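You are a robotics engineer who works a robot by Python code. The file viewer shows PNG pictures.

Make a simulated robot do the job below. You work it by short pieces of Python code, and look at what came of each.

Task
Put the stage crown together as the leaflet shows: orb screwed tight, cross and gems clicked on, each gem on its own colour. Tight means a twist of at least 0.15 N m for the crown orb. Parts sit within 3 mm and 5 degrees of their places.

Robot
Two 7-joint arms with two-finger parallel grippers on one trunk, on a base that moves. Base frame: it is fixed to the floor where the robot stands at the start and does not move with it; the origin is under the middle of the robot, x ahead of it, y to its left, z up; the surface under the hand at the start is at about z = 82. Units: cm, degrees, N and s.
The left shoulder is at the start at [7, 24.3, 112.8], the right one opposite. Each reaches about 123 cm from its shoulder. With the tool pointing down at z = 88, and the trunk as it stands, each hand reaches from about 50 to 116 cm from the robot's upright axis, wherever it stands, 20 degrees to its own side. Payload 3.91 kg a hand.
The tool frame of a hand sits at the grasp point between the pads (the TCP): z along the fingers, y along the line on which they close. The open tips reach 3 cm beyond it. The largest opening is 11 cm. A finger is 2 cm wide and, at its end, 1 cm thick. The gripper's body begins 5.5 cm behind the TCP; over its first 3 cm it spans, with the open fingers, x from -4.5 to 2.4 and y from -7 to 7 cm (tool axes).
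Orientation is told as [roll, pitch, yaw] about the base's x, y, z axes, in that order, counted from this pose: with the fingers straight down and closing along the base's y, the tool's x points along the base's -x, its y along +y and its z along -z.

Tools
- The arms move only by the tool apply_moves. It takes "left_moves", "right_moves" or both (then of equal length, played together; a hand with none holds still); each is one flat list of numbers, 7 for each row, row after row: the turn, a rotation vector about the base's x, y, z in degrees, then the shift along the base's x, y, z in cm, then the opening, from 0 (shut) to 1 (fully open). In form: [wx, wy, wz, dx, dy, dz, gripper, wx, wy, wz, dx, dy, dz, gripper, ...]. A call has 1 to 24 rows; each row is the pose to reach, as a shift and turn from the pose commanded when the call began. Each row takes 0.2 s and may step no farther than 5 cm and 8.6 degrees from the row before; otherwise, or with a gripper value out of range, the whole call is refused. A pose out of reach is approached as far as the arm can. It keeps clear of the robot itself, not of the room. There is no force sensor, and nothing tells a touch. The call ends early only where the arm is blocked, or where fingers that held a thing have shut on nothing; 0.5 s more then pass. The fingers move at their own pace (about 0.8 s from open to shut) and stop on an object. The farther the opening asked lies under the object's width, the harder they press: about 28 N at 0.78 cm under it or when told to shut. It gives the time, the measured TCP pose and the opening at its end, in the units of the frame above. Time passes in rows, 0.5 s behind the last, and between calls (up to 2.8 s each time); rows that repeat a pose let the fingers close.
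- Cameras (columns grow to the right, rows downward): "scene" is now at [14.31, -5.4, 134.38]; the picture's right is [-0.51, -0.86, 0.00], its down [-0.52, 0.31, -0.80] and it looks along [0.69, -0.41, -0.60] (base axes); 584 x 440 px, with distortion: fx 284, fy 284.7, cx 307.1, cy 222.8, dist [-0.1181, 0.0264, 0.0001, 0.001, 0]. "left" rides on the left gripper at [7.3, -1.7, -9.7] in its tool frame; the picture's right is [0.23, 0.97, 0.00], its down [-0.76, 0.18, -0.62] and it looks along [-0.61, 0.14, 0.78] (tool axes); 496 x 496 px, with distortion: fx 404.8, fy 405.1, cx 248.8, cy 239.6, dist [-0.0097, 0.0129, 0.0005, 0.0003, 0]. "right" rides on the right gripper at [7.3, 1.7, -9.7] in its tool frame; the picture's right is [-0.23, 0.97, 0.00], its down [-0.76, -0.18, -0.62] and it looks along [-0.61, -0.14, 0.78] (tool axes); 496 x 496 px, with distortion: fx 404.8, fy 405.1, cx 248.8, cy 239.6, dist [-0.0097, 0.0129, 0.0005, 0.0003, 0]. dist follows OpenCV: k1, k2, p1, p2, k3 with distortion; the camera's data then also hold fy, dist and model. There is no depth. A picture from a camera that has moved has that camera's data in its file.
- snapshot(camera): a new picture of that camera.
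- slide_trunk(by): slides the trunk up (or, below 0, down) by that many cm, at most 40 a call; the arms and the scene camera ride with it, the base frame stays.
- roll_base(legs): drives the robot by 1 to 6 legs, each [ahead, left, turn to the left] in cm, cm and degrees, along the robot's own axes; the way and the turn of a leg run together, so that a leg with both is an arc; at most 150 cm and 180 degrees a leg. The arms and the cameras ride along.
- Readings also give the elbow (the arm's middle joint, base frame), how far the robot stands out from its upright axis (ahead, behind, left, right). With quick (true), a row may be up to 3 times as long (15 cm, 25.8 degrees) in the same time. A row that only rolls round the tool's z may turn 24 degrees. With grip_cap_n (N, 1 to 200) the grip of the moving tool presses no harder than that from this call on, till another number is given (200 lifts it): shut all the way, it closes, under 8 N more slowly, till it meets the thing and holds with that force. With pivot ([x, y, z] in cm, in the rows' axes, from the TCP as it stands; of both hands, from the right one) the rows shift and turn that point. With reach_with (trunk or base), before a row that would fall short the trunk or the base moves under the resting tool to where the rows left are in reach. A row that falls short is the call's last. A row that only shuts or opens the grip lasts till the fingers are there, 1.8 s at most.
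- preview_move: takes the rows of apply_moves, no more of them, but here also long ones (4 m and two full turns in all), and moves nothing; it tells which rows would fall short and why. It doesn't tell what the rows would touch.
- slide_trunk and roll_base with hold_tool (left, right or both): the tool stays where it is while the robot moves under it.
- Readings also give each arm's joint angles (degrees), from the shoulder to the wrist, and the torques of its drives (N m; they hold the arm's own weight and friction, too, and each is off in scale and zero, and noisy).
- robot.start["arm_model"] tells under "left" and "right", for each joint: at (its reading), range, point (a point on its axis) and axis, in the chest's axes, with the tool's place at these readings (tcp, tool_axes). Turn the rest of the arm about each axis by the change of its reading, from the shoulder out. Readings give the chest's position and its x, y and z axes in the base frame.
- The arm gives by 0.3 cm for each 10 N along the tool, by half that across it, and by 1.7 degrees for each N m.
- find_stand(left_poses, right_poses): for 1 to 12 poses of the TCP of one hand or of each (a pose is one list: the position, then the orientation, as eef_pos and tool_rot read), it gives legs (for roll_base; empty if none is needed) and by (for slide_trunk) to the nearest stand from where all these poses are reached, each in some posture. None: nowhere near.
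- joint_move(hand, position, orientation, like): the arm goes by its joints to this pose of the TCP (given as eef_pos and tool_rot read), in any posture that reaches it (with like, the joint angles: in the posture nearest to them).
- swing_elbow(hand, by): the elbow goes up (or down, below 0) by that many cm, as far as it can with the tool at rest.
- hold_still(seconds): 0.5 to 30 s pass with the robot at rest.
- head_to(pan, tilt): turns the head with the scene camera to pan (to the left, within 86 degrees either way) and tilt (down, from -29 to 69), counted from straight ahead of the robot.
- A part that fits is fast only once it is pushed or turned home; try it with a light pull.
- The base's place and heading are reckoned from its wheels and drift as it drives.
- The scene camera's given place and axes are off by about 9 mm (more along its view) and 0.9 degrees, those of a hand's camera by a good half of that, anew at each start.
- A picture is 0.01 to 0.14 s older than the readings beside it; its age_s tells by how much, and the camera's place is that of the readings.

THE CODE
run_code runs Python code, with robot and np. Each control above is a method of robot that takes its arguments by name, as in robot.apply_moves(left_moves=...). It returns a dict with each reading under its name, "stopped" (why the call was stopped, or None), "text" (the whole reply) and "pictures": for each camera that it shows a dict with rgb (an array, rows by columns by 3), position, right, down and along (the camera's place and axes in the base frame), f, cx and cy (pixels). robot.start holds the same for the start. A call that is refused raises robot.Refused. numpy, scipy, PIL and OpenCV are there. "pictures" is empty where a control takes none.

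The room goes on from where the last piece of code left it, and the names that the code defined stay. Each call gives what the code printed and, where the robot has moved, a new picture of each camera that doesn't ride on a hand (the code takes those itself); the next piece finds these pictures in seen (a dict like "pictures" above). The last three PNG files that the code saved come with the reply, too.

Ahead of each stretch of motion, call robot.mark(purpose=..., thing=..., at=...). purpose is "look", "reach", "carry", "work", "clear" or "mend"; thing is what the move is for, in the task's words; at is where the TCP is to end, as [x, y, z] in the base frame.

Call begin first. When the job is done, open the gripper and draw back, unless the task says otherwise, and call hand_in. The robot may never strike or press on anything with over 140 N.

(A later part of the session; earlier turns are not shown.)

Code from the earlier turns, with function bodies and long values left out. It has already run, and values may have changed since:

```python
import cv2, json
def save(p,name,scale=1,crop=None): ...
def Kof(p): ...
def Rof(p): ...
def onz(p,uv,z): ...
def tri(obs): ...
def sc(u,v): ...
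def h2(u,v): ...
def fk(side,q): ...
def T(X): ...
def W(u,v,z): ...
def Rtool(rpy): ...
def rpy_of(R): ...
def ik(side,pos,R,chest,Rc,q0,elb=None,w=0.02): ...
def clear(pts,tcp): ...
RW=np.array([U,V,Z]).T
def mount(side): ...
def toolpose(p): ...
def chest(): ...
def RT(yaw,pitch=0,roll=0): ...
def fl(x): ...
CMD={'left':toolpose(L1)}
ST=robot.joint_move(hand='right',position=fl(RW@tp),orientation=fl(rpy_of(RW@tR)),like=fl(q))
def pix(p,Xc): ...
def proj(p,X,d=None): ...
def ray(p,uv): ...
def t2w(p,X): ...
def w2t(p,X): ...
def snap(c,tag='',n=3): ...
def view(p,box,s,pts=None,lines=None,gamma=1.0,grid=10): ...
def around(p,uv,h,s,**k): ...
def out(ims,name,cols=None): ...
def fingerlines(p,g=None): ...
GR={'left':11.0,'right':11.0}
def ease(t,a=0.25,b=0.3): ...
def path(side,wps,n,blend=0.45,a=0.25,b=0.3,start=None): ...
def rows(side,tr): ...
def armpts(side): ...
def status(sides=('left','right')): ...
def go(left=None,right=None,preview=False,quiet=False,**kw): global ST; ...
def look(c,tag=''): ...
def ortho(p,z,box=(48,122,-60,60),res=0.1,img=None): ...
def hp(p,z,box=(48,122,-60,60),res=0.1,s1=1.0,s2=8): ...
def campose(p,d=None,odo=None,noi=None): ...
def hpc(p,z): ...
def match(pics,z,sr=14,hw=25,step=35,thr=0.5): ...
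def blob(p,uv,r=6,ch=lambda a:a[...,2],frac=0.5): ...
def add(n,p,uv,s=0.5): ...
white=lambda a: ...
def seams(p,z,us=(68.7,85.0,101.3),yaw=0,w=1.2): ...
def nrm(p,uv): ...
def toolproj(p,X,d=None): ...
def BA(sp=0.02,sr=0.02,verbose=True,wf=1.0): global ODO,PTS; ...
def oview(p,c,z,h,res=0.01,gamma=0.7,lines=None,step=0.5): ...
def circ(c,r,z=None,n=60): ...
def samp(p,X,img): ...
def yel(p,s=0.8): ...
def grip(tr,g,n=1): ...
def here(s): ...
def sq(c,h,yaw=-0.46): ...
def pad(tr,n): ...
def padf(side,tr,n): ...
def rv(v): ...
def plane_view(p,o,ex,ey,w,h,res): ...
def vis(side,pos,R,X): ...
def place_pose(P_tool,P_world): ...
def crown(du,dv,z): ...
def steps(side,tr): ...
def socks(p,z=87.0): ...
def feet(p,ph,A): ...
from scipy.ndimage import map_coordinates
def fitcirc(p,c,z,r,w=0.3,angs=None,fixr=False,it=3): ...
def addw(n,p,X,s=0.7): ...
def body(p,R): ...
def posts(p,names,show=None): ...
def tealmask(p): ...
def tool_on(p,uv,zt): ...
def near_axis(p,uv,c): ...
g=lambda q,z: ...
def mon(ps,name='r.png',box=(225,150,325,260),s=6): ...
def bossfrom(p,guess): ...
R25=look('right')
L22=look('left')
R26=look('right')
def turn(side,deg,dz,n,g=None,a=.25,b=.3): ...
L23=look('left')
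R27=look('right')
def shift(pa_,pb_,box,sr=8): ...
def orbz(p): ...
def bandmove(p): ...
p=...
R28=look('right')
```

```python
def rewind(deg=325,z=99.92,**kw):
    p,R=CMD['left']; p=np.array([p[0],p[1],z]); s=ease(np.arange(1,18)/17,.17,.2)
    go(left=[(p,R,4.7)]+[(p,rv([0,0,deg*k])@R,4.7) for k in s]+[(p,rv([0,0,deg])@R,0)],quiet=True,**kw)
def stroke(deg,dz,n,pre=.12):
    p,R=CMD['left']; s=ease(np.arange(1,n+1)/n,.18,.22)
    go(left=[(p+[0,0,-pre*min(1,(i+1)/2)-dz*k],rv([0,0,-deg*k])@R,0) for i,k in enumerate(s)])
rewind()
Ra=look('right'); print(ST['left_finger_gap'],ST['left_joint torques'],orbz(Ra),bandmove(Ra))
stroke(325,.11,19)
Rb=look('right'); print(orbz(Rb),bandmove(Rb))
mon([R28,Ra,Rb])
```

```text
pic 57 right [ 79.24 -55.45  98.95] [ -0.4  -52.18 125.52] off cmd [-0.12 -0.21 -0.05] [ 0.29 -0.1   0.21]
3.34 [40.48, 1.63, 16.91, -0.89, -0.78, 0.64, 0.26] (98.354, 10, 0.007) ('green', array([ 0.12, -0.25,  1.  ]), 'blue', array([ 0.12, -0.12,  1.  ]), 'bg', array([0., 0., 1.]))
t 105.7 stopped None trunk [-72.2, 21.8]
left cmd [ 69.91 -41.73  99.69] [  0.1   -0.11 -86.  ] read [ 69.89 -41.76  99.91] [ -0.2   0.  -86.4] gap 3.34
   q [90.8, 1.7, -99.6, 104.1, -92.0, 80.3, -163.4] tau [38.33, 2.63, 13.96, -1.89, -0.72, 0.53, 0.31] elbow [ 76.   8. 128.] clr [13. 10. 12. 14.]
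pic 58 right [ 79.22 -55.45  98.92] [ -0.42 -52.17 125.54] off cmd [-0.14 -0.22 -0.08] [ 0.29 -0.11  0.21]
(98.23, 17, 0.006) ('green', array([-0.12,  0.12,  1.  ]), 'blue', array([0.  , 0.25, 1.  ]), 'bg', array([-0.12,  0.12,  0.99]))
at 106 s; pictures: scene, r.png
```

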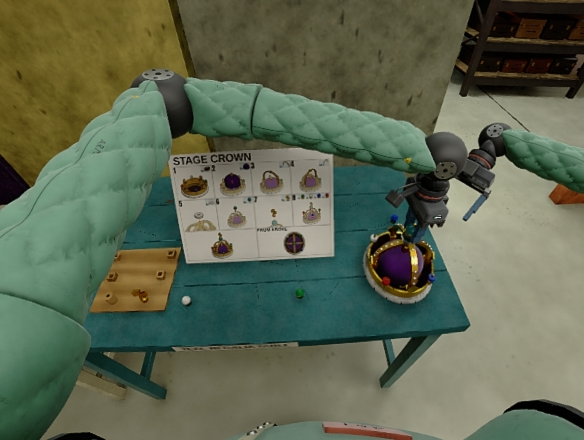

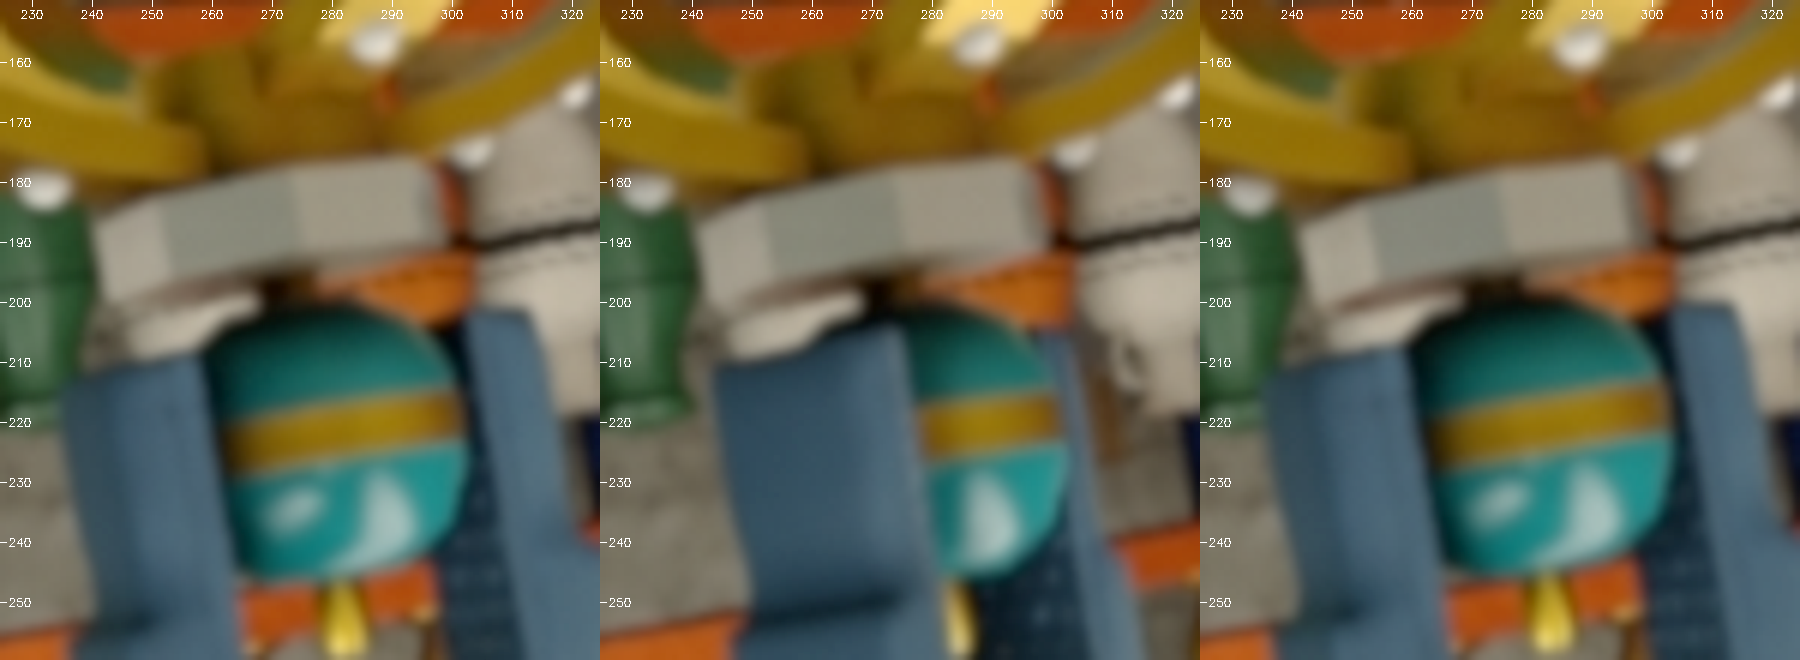

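```python
rewind(z=99.85)
Ra=look('right'); print(ST['left_finger_gap'],ST['left_joint torques'],orbz(Ra),bandmove(Ra))
stroke(325,.12,21,pre=.1)
Rc_=look('right'); print(orbz(Rc_),bandmove(Rc_))
mon([Rb,Ra,Rc_])
```

```text
pic 59 right [ 79.24 -55.45  98.91] [ -0.4  -52.18 125.53] off cmd [-0.12 -0.21 -0.09] [ 0.29 -0.1   0.21]
3.32 [39.37, 0.56, 15.04, 0.25, -0.3, 0.68, 0.19] (98.244, 10, 0.005) ('green', array([0.12, 0.25, 1.  ]), 'blue', array([0.25, 0.25, 1.  ]), 'bg', array([0., 0., 1.]))
t 114.8 stopped None trunk [-72.2, 21.8]
left cmd [ 69.91 -41.73  99.63] [  0.1   -0.11 -86.  ] read [ 69.96 -41.67  99.86] [ -0.   -0.2 -86. ] gap 3.31
   q [90.4, 1.8, -99.8, 104.0, -92.5, 80.0, -163.1] tau [39.03, 3.59, 13.64, -2.6, -0.53, 0.61, 0.56] elbow [ 76.   8. 128.] clr [13. 10. 12. 14.]
pic 60 right [ 79.23 -55.45  98.92] [ -0.41 -52.18 125.53] off cmd [-0.13 -0.21 -0.08] [ 0.29 -0.1   0.21]
(98.138, 18, 0.004) ('green', array([0.  , 0.38, 1.  ]), 'blue', array([0.  , 0.38, 1.  ]), 'bg', array([0.  , 0.12, 0.98]))
at 115 s; pictures: scene, r.png
```

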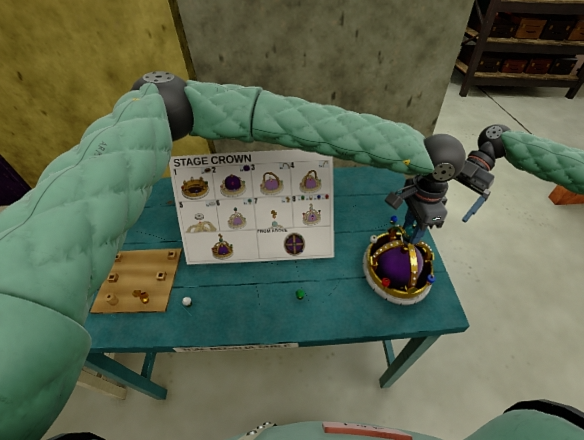

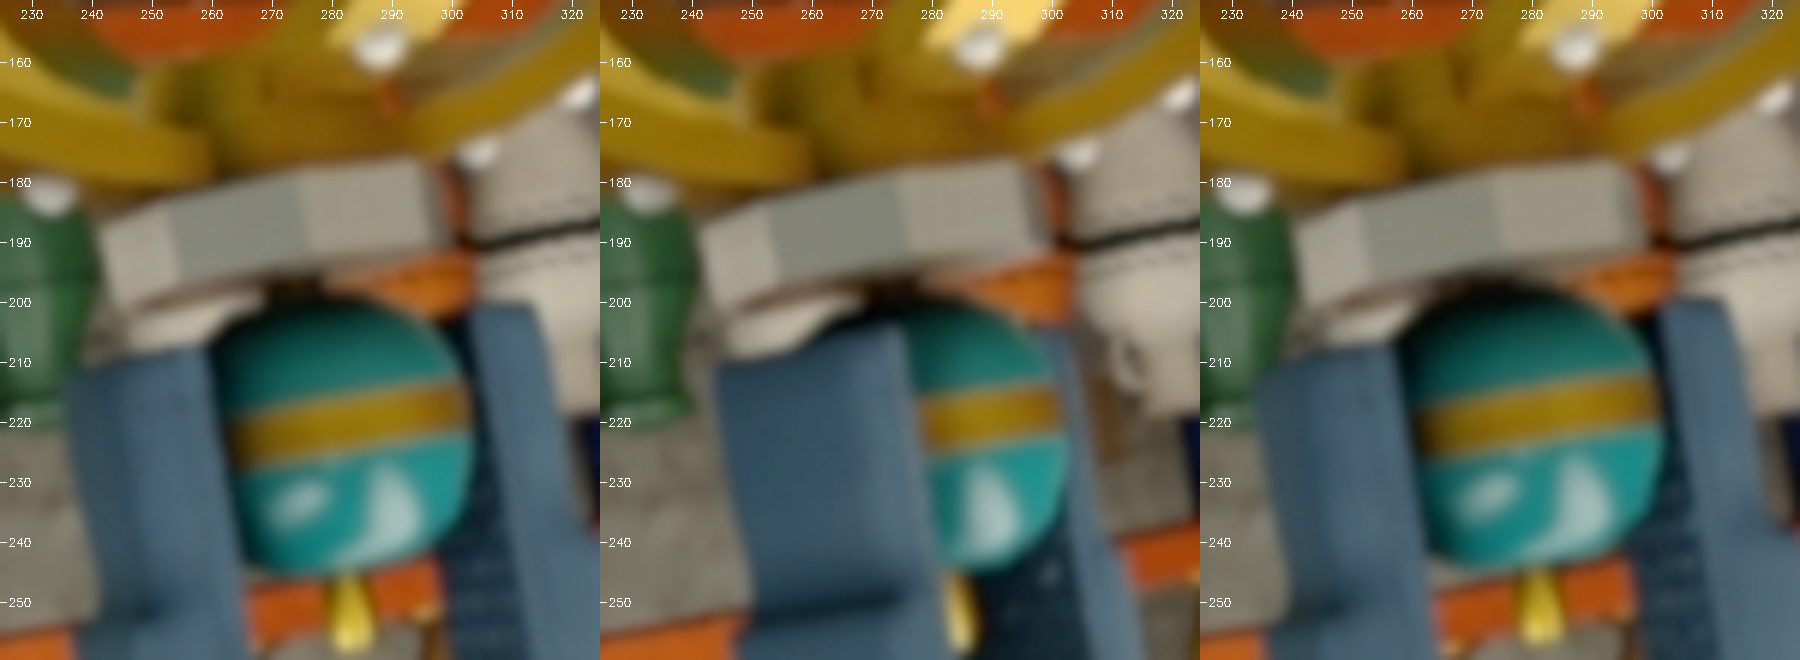

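```python
rewind(z=99.8)
Ra=look('right'); print(ST['left_finger_gap'],ST['left_joint torques'],orbz(Ra),bandmove(Ra))
ps=[Ra]
for k in range(5):
    p,R=CMD['left']; s=ease(np.arange(1,6)/5,.25,.3); pre=.18 if k==0 else 0
    go(left=[(p+[0,0,-pre*min(1,(i+1)/2)-.0226*t],rv([0,0,-65*t])@R,0) for i,t in enumerate(s)],quiet=True)
    Rk=snap('right'); ps.append(Rk); bm=bandmove(Rk); print(k,ST['left_tool_rot'],ST['left_joint angles'][6],ST['left_joint torques'],ST['left_finger_gap'],orbz(Rk),bm)
    if abs(bm[1][0])>1.5 or bm[1][2]<.97: break
mon([ps[0],ps[-2],ps[-1]]); out(view(ps[-1],(0,0,496,380),2,gamma=.8,grid=50),'r2.png')
```

```text
pic 61 right [ 79.23 -55.45  98.92] [ -0.41 -52.18 125.53] off cmd [-0.13 -0.21 -0.08] [ 0.29 -0.11  0.21]
3.34 [39.34, 0.45, 14.8, -1.0, -0.43, 0.59, 0.24] (98.119, 10, 0.003) ('green', array([0.  , 0.25, 1.  ]), 'blue', array([0.12, 0.25, 1.  ]), 'bg', array([0.  , 0.12, 1.  ]))
0 [0.0, 0.0, 149.9] 96.7 [36.04, 2.89, 12.6, -0.48, -0.23, 0.77, 0.4] 3.34 (98.089, 13, 0.006) ('green', array([-0.12,  0.62,  1.  ]), 'blue', array([-0.12,  0.62,  1.  ]), 'bg', array([0.  , 0.25, 1.  ]))
1 [0.1, -0.1, 84.9] 31.8 [38.12, 1.43, 13.7, -0.86, -0.47, 0.64, 0.37] 3.34 (98.065, 21, 0.004) ('green', array([0.12, 0.38, 1.  ]), 'blue', array([0.25, 0.38, 1.  ]), 'bg', array([0.  , 0.25, 0.98]))
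2 [0.1, -0.1, 19.9] -33.2 [37.49, -0.11, 14.05, -1.13, -0.59, 0.31, 0.35] 3.34 (98.058, 6, 0.002) ('green', array([0.25, 0.12, 1.  ]), 'blue', array([0.38, 0.25, 1.  ]), 'bg', array([-0.12,  0.12,  1.  ]))
3 [-0.1, 0.0, -45.2] -98.4 [37.94, 2.24, 15.27, -2.53, -0.71, 0.4, 0.29] 3.34 (98.035, 16, 0.005) ('green', array([0.12, 0.  , 1.  ]), 'blue', array([0.25, 0.25, 1.  ]), 'bg', array([-0.12,  0.  ,  0.99]))
4 [-0.3, 0.1, -110.3] -163.5 [38.87, 0.63, 14.37, -1.84, -0.93, 0.0, 0.31] 3.34 (98.018, 18, 0.004) ('green', array([ 0.  , -0.25,  1.  ]), 'blue', array([0.12, 0.  , 1.  ]), 'bg', array([-0.12,  0.12,  0.98]))
at 127 s; pictures: scene, r.png, r2.png
```

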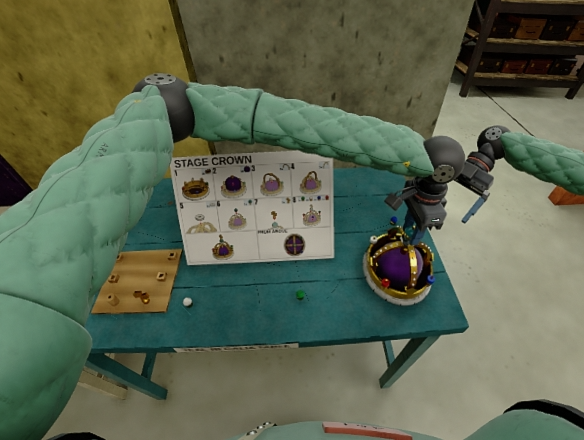

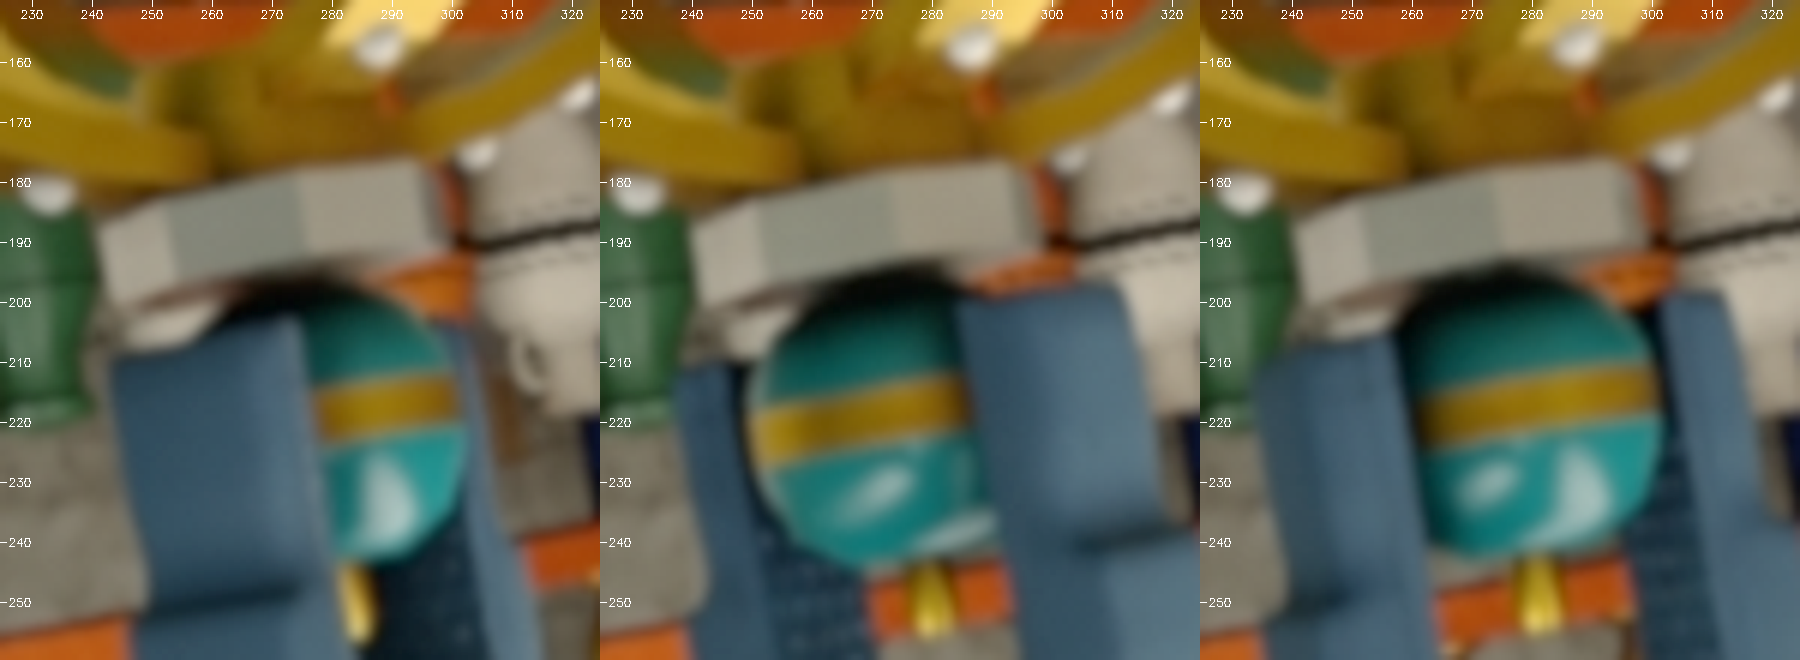

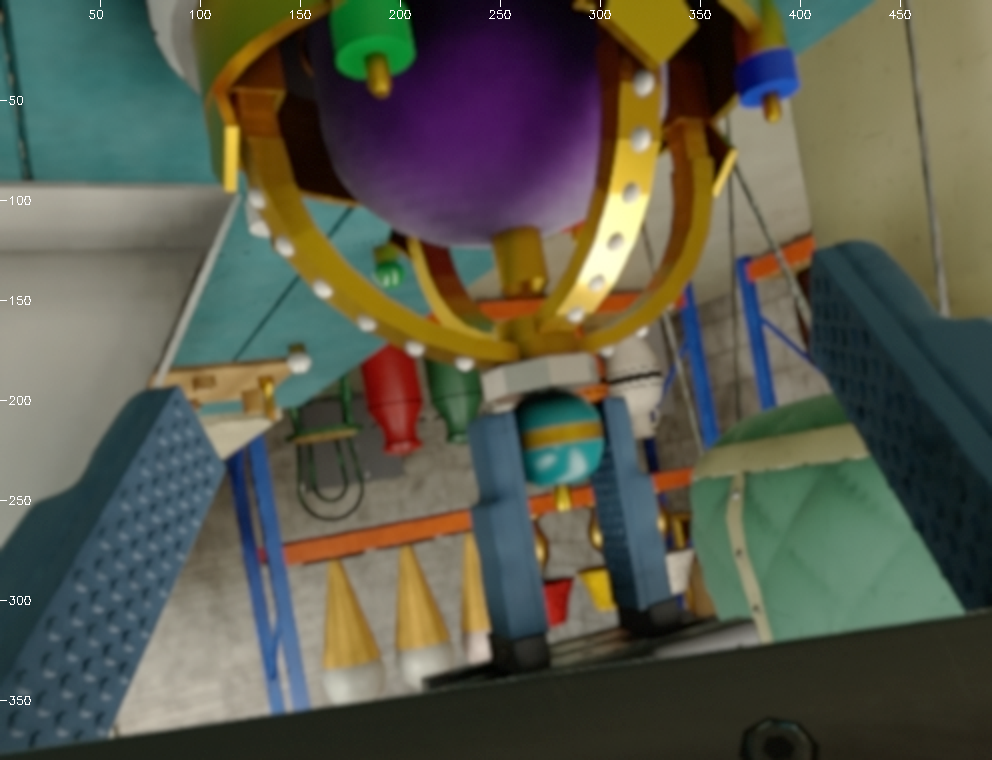

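```python
rewind(z=99.72)
Ra=look('right'); print(ST['left_finger_gap'],ST['left_joint torques'],orbz(Ra),bandmove(Ra))
ps=[Ra]; zs_=[orbz(Ra)[0]]
def step(deg,pre=0,n=4):
    p,R=CMD['left']; s=ease(np.arange(1,n+1)/n,.25,.3)
    go(left=[(p+[0,0,-pre*min(1,(i+1)/2)-.125*deg/360*t],rv([0,0,-deg*t])@R,0) for i,t in enumerate(s)],quiet=True)
    Rk=snap('right'); ps.append(Rk); bm=bandmove(Rk); zs_.append(orbz(Rk)[0])
    print('yaw err',round((ST['left_tool_rot'][2]+24-rpy_of(CMD['left'][1])[2]+180)%360-180,1),ST['left_joint angles'][6],ST['left_joint torques'],ST['left_finger_gap'],orbz(Rk),bm[1],bm[3]); return bm
for k in range(6):
    bm=step(45,.2 if k==0 else 0)
    if abs(bm[1][0])>1.5 or bm[1][2]<.97 or ST['left_joint torques'][6]<0.05 or ST['left_joint torques'][6]>0.6: break
mon([ps[0],ps[-2],ps[-1]]); out(view(ps[-1],(0,0,496,380),2,gamma=.8,grid=50),'r2.png')
```

```text
pic 67 right [ 79.24 -55.45  98.91] [ -0.4  -52.18 125.53] off cmd [-0.12 -0.21 -0.09] [ 0.29 -0.1   0.21]
3.34 [40.24, 0.48, 16.87, -0.62, -0.59, 0.76, 0.3] (98.013, 10, 0.005) ('green', array([0.25, 0.62, 1.  ]), 'blue', array([0.25, 0.38, 1.  ]), 'bg', array([0.  , 0.12, 1.  ]))
yaw err -0.1 116.5 [38.35, 0.82, 14.66, -0.96, -0.47, 0.43, 0.3] 3.34 (97.996, 8, 0.009) [0.38 0.75 0.99] [0.25 0.62 1.  ]
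yaw err -0.1 71.6 [38.56, 1.52, 14.0, -2.01, -0.6, 0.66, 0.36] 3.34 (97.978, 19, 0.007) [-0.38  0.25  0.99] [-0.12  0.5   1.  ]
yaw err -0.2 26.4 [38.14, 2.3, 12.55, -1.62, -0.87, 0.7, 0.32] 3.34 (97.969, 20, 0.003) [-0.25 -0.12  1.  ] [0. 0. 1.]
yaw err 0.6 -17.6 [37.86, 2.78, 13.91, -2.68, -0.65, 0.78, -0.18] 3.34 (97.957, 10, 0.005) [0.12 0.12 1.  ] [0.25 0.25 1.  ]
at 136 s; pictures: scene, r.png, r2.png
```

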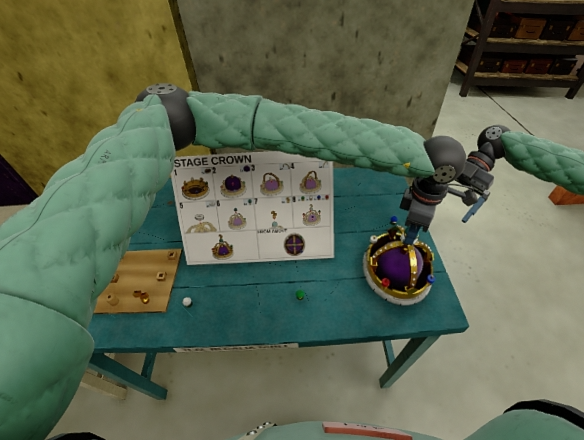

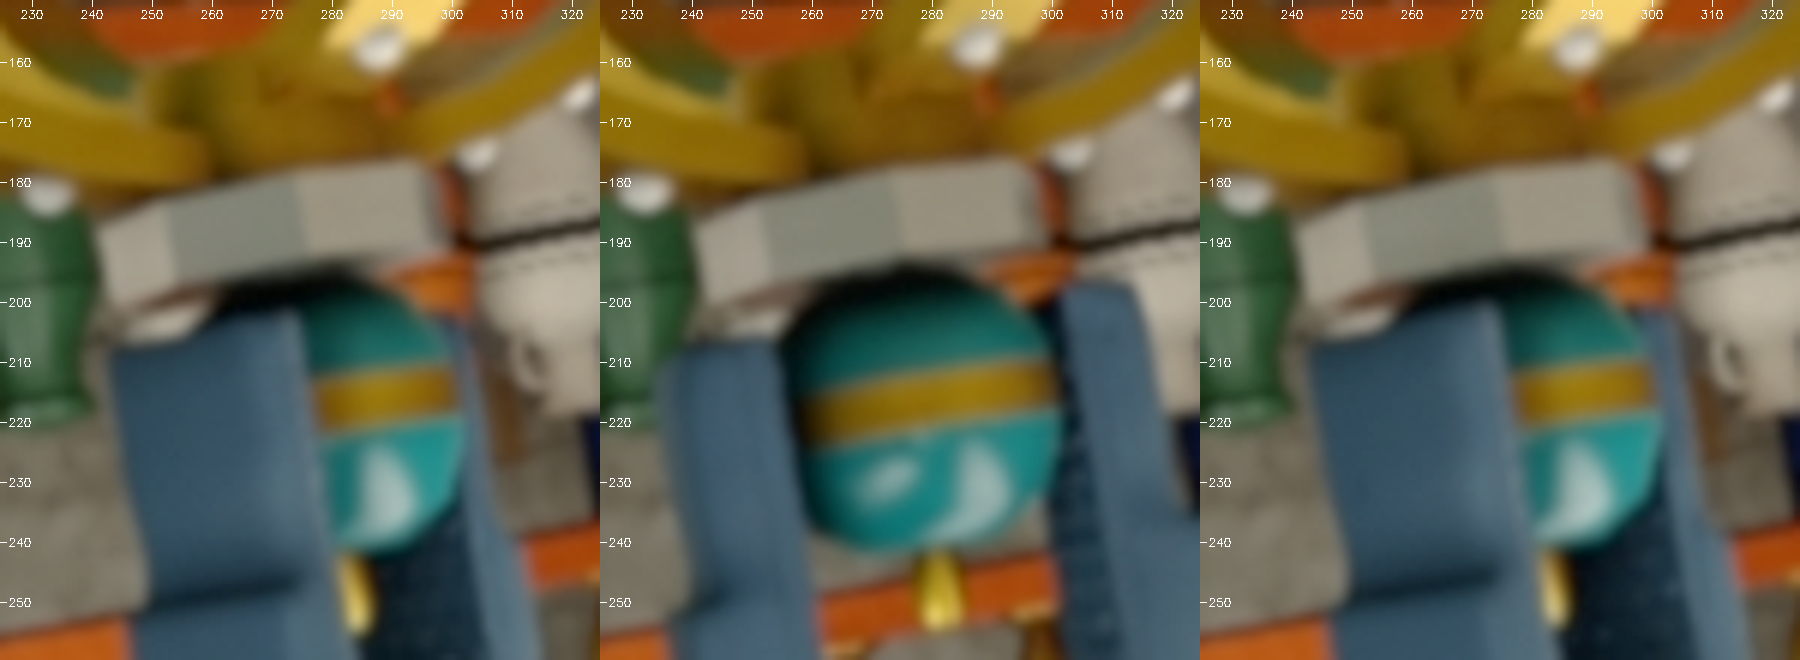

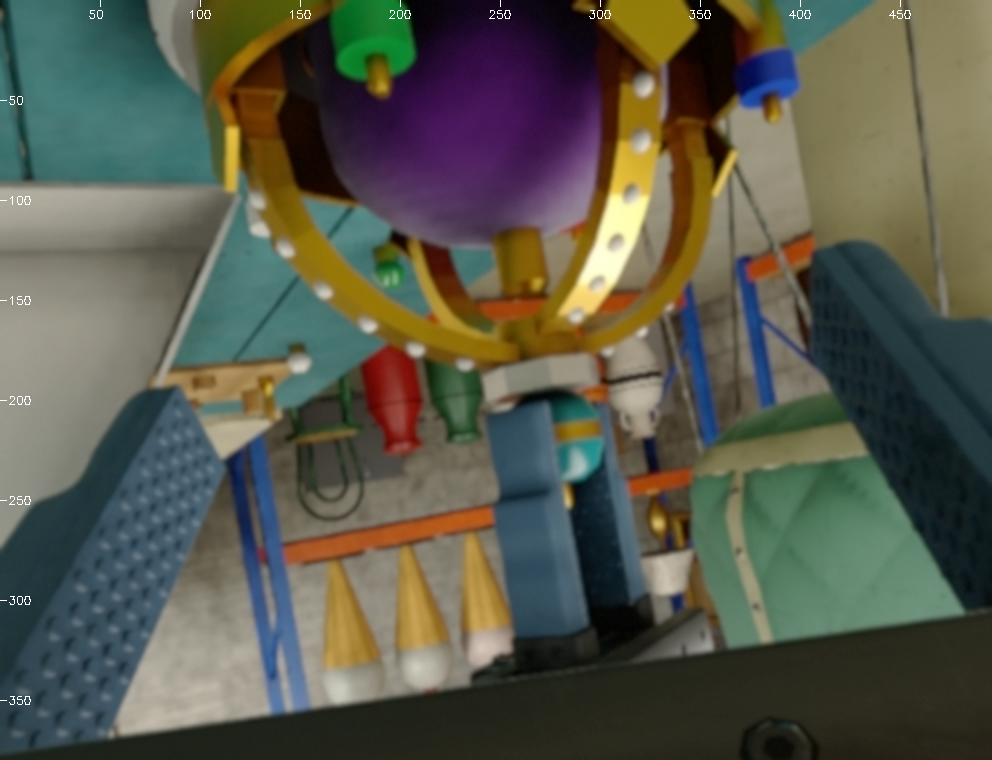

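```python
p0,R0_=CMD['left']; p0=p0+[0,0,.22]
robot.mark(purpose='clear',thing='crown orb',at=fl(RW@(p0+[0,0,7])))
go(left=[(p0,R0_,5.2)])
L24=look('left','orb released');R30=look('right'); print(orbz(R30),bandmove(R30))
XC=np.array([64.78,25.97])
robot.mark(purpose='reach',thing='cross',at=fl(W(*XC,87.9)))
tl=path('left',[(p0+[0,0,7.5],None,None),((65.5,10,102),RT(88),None),((XC[0],XC[1]-1,96),RT(90),5)],23,a=.17,b=.25); print(steps('left',tl))
go(tl)
L25=look('left','cross pre');R31=look('right','orb done')
out([view(L25,(170,40,330,200),6,gamma=.8,pts=proj(L25,[PTS['c%d'%k] for k in range(1,9)])),view(R31,(225,150,325,270),8,gamma=.8)],'l.png')
out(view(L24,(0,0,496,380),3,gamma=.8,grid=50),'l2.png')
```

```text
t 137.0 stopped None trunk [-72.8, 21.2]
left cmd [ 69.91 -41.73  99.68] [ 0.1  -0.11 59.  ] read [ 69.82 -41.82  99.71] [ 0.2 -0.3 58.9] gap 5.23
   q [88.1, 1.9, -98.1, 104.0, -94.3, 82.6, -18.0] tau [40.55, 2.87, 17.15, -1.85, -0.58, 0.55, 0.26] elbow [ 76.   8. 126.] clr [11.  9. 11. 14.]
pic 72 left [ 69.86 -41.75  99.55] [ 0.11 -0.16 58.9 ] off cmd [-0.05 -0.02 -0.12] [ 0.05 -0.01 -0.1 ]
pic 73 right [ 79.22 -55.45  98.93] [ -0.42 -52.17 125.54] off cmd [-0.14 -0.22 -0.07] [ 0.29 -0.11  0.21]
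(97.944, 12, 0.004) ('green', array([0.12, 0.12, 1.  ]), 'blue', array([0.12, 0.12, 1.  ]), 'bg', array([-0.12,  0.12,  0.99]))
(np.float64(4.207746790687963), np.float64(2.707664809997684))
t 142.6 stopped None trunk [-72.8, 21.2]
left cmd [64.78 24.97 96.  ] [ 0.  0. 90.] read [64.55 24.92 96.07] [ 0.2  0.  90. ] gap 4.96
   q [87.0, 82.1, -104.6, 135.9, -103.2, 78.0, -34.3] tau [15.45, 4.8, 12.32, 0.24, -0.57, 0.7, 0.35] elbow [ 34.  63. 127.] clr [57. 48. 18. 12.]
pic 74 left [64.84 24.85 96.14] [ 0.14  0.05 89.99] off cmd [ 0.06 -0.12  0.14] [-0.05  0.14 -0.01]
pic 75 right [ 79.31 -55.41  99.08] [ -0.35 -52.13 125.5 ] off cmd [-0.06 -0.17  0.08] [ 0.23 -0.1   0.23]
at 143 s; pictures: scene, l.png, l2.png
```

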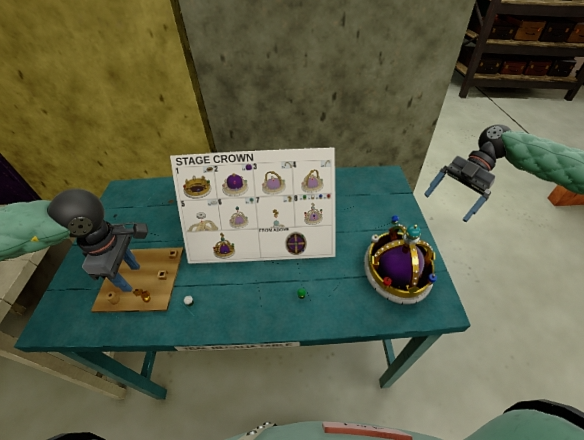

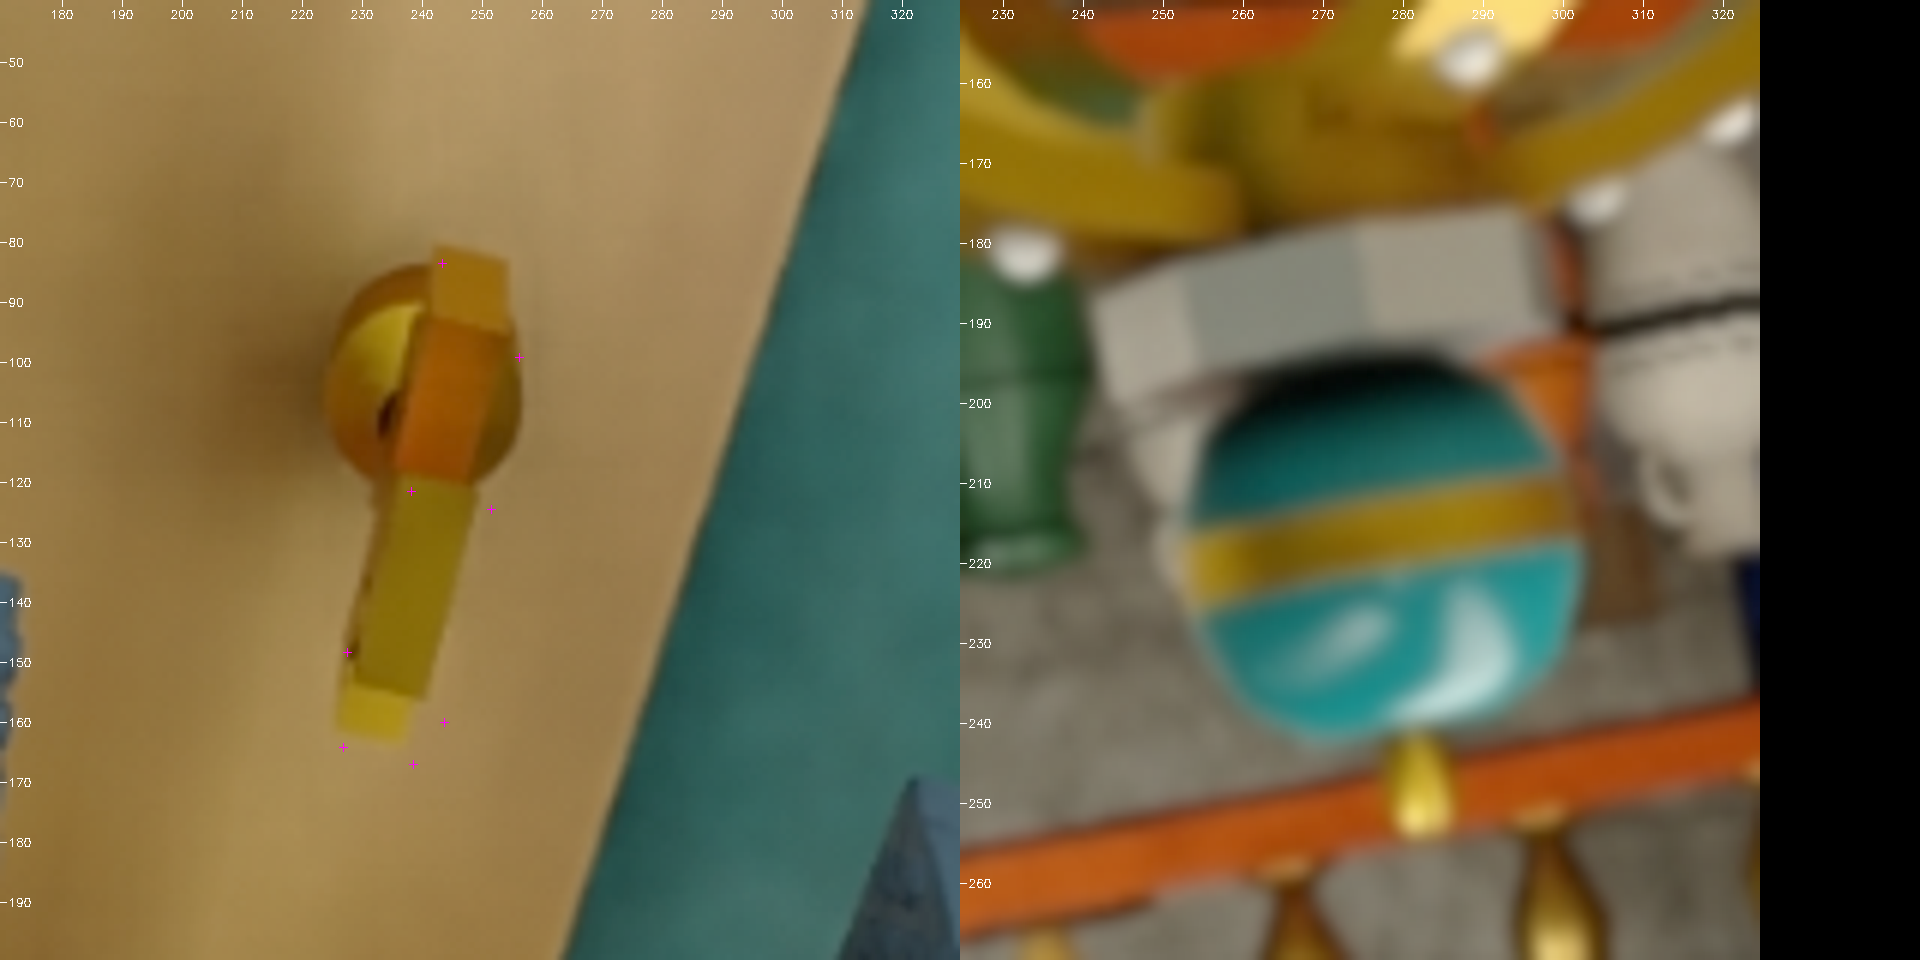

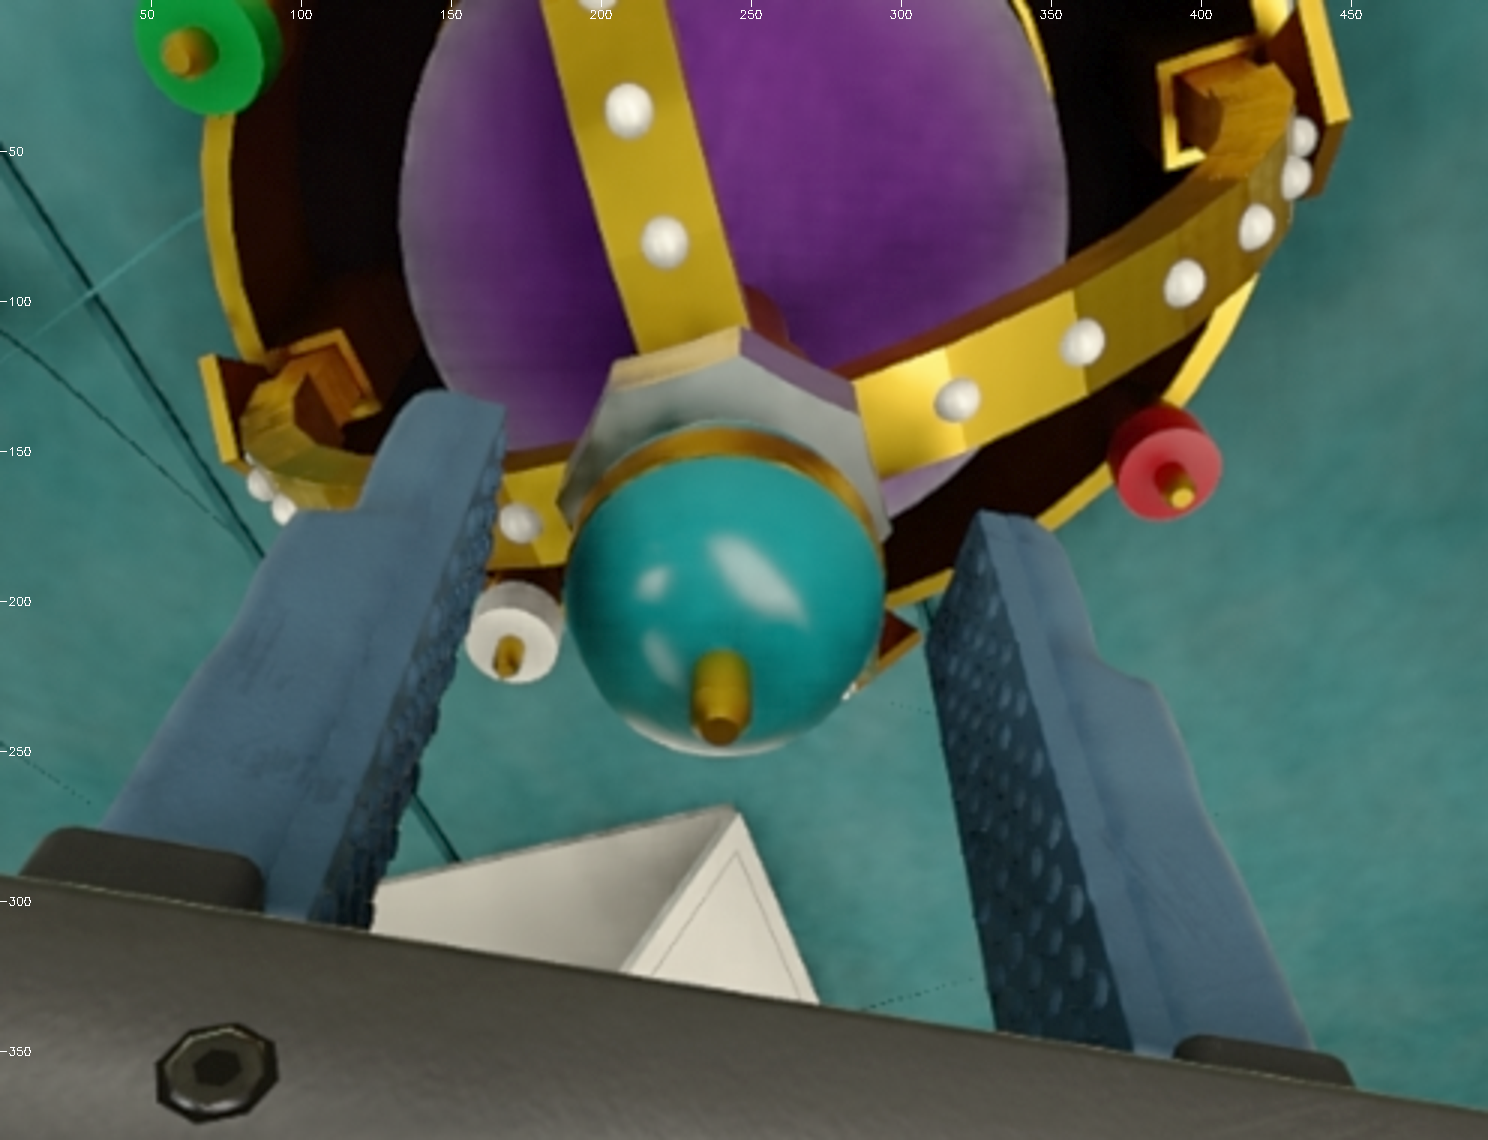

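```python
X=np.array([onz(L25,q,87.9) for q in [(236.3,118),(249.5,120.5),(240.7,156.3),(228.3,153.3)]]); print(X,X.mean(0),onz(L25,(240.3,106.5),83.9))
gX=np.r_[X.mean(0)[:2]-(toolpose(L25)[0]-CMD['left'][0])[:2],87.85]; print(gX)
go(left=grip(path('left',[(gX+[0,0,4.5],None,4),(gX,None,3.5)],7,b=.55),0))
L26=look('left','cross held')
out(view(L26,(160,100,330,290),6,gamma=.7,lines=[toolproj(L26,circ([0,0,z],.9)) for z in (5.15,4.0)]),'l.png')
```

```text
[[65.2  24.94 87.9 ]
 [64.58 24.92 87.9 ]
 [64.58 26.76 87.9 ]
 [65.2  26.75 87.9 ]] [64.89 25.84 87.9 ] [64.89 25.84 83.9 ]
[64.83 25.96 87.85]
t 144.9 stopped None trunk [-72.8, 21.2]
left cmd [64.83 25.96 87.85] [ 0.  0. 90.] read [64.73 26.02 87.81] [ 0.1  0.  90. ] gap 0.56
   q [81.6, 80.1, -109.6, 131.7, -110.6, 70.4, -34.1] tau [15.68, 8.09, 11.97, 2.61, -0.66, 0.59, 0.29] elbow [ 35.  63. 125.] clr [56. 46. 16. 10.]
pic 76 left [64.65 26.   87.74] [ 0.19  0.08 89.88] off cmd [-0.18  0.04 -0.11] [-0.08  0.19 -0.12]
at 145 s; pictures: scene, l.png
```

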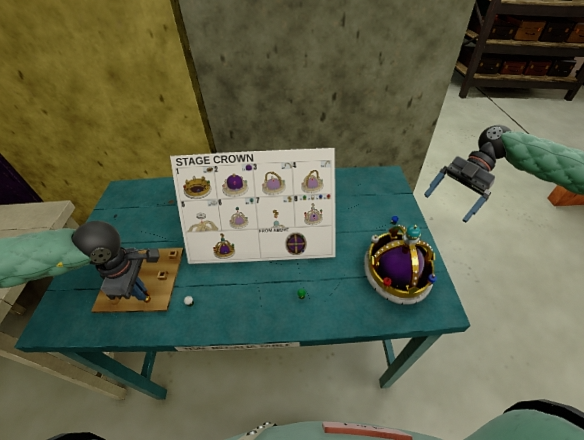

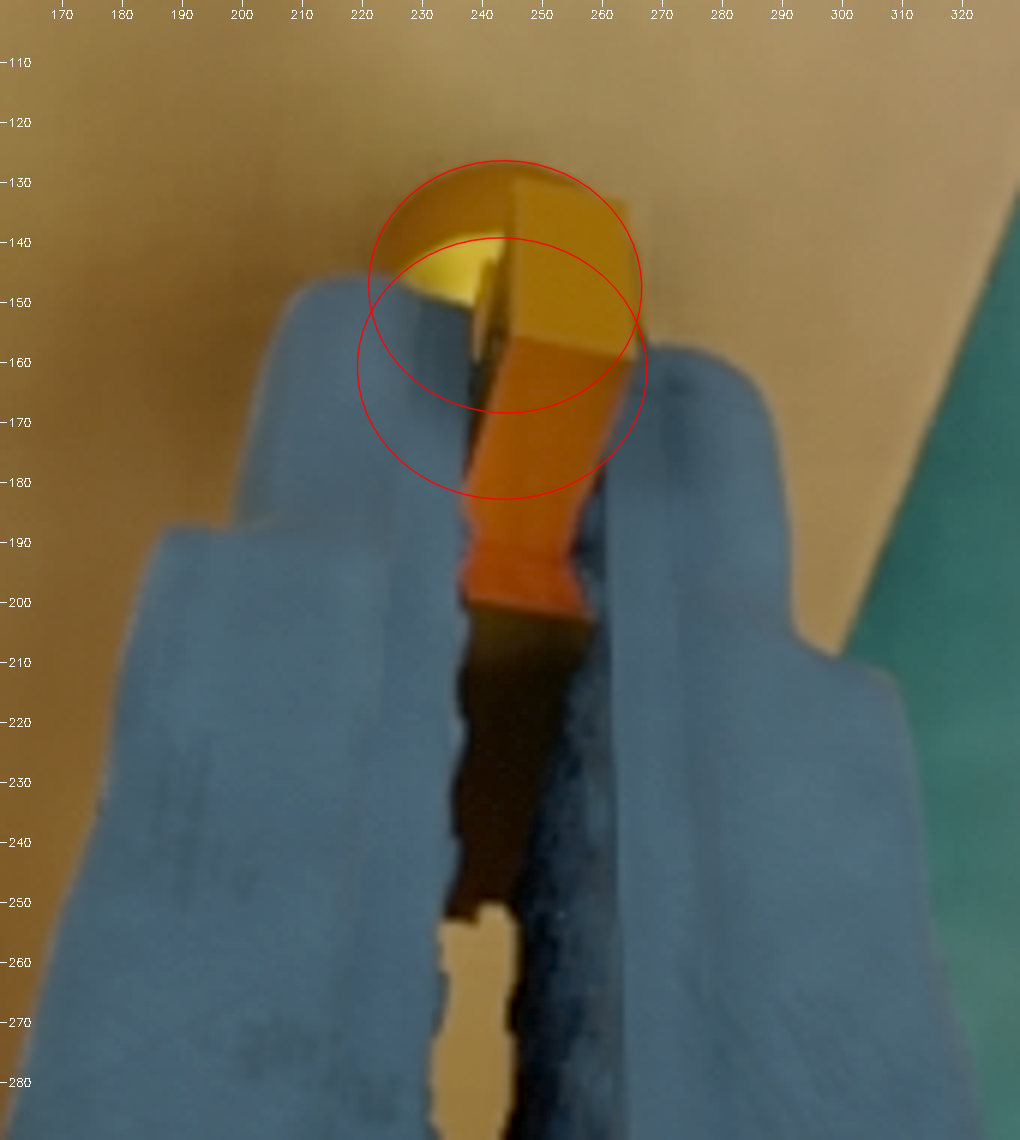

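```python
p0=CMD['left'][0]; PC=np.array([69.95,-41.74])
robot.mark(purpose='carry',thing='cross',at=fl(W(*PC,104.7)))
tl=path('left',[(p0+[0,0,7],None,None),((68,-22,110),RT(89.55),None),((*PC,109.3),None,None)],23,a=.2,b=.28); print(steps('left',tl))
go(tl)
L27=look('left','cross hover');R32=look('right','cross hover')
out([view(L27,(180,50,310,200),6,gamma=.7,lines=[toolproj(L27,circ([0,0,z],.9)) for z in (5.1,)],pts=proj(L27,[[*PC,100.5]])),view(R32,(240,210,330,340),7,gamma=.8)],'l.png')
```

```text
(np.float64(4.363364308973089), np.float64(0.05093184784360101))
t 150.7 stopped None trunk [-72.8, 21.2]
left cmd [ 69.95 -41.74 109.3 ] [ 0.    0.   89.55] read [ 69.83 -41.77 109.34] [-0.1 -0.1 89.4] gap 0.56
   q [94.0, 2.4, -92.6, 105.0, -87.4, 86.5, 12.4] tau [40.59, 3.14, 16.6, -3.41, -0.45, 0.55, 0.16] elbow [ 76.   8. 132.] clr [16. 16. 18. 17.]
pic 77 left [ 69.9  -41.91 109.19] [ 0.08  0.02 89.38] off cmd [-0.05 -0.17 -0.11] [-0.02  0.08 -0.17]
pic 78 right [ 79.25 -55.53  99.  ] [ -0.52 -52.24 125.66] off cmd [-0.12 -0.29  0.  ] [ 0.38 -0.12  0.25]
at 151 s; pictures: scene, l.png
```

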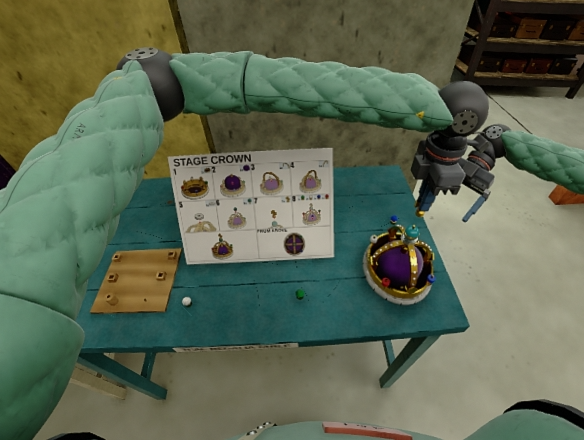

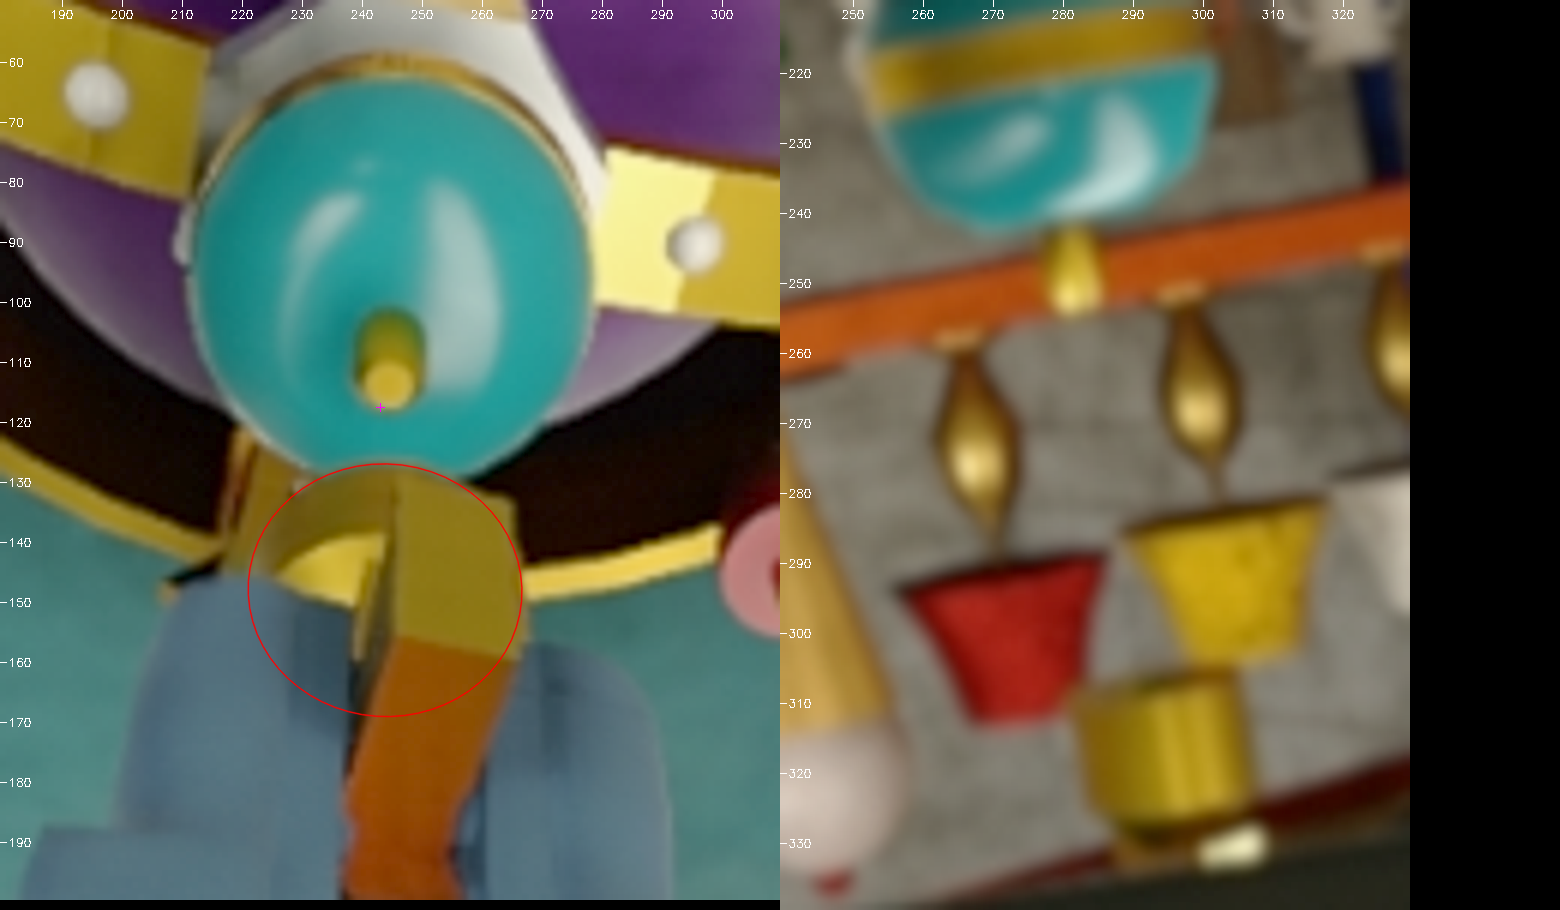

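```python
a_,b_=near_axis(R32,(282.3,254.3),PC),near_axis(R32,(293,308.5),PC); print(a_,b_)
base=t2w(L27,[0,0,5.1]); peg=onz(L27,(244.3,113.8),base[2]-(b_[1]-a_[1])); print(base,peg)
d=peg-base; p,R=CMD['left']
go(left=path('left',[(p+[d[0],d[1],-1.5],None,None),(p+d+[0,0,.3],None,None)],6,b=.6))
L28=look('left');R33=look('right')
out([view(L28,(170,70,320,220),6,gamma=.7,lines=[toolproj(L28,circ([0,0,z],r)) for z,r in ((5.1,.9),(5.4+2.55,1.75))]),view(R33,(250,220,320,295),12,gamma=.8)],'l.png')
```

```text
(0.23, 100.63) (0.31, 104.51)
[ 69.9  -41.92 104.09] [ 69.9  -41.82 100.21]
t 152.3 stopped None trunk [-72.8, 21.2]
left cmd [ 69.96 -41.64 105.72] [ 0.    0.   89.55] read [ 69.85 -41.67 105.63] [-0.1 -0.1 89.4] gap 0.56
   q [92.3, 2.3, -95.2, 105.0, -89.7, 84.3, 12.6] tau [40.73, 4.25, 16.47, -2.3, -0.6, 0.42, 0.35] elbow [ 76.   8. 130.] clr [15. 13. 15. 16.]
pic 79 left [ 69.9  -41.62 105.48] [ 0.08 -0.08 89.34] off cmd [-0.06  0.02 -0.24] [ 0.08  0.08 -0.21]
pic 80 right [ 79.25 -55.54  98.99] [ -0.53 -52.26 125.67] off cmd [-0.11 -0.3  -0.01] [ 0.4  -0.12  0.25]
at 152 s; pictures: scene, l.png
```

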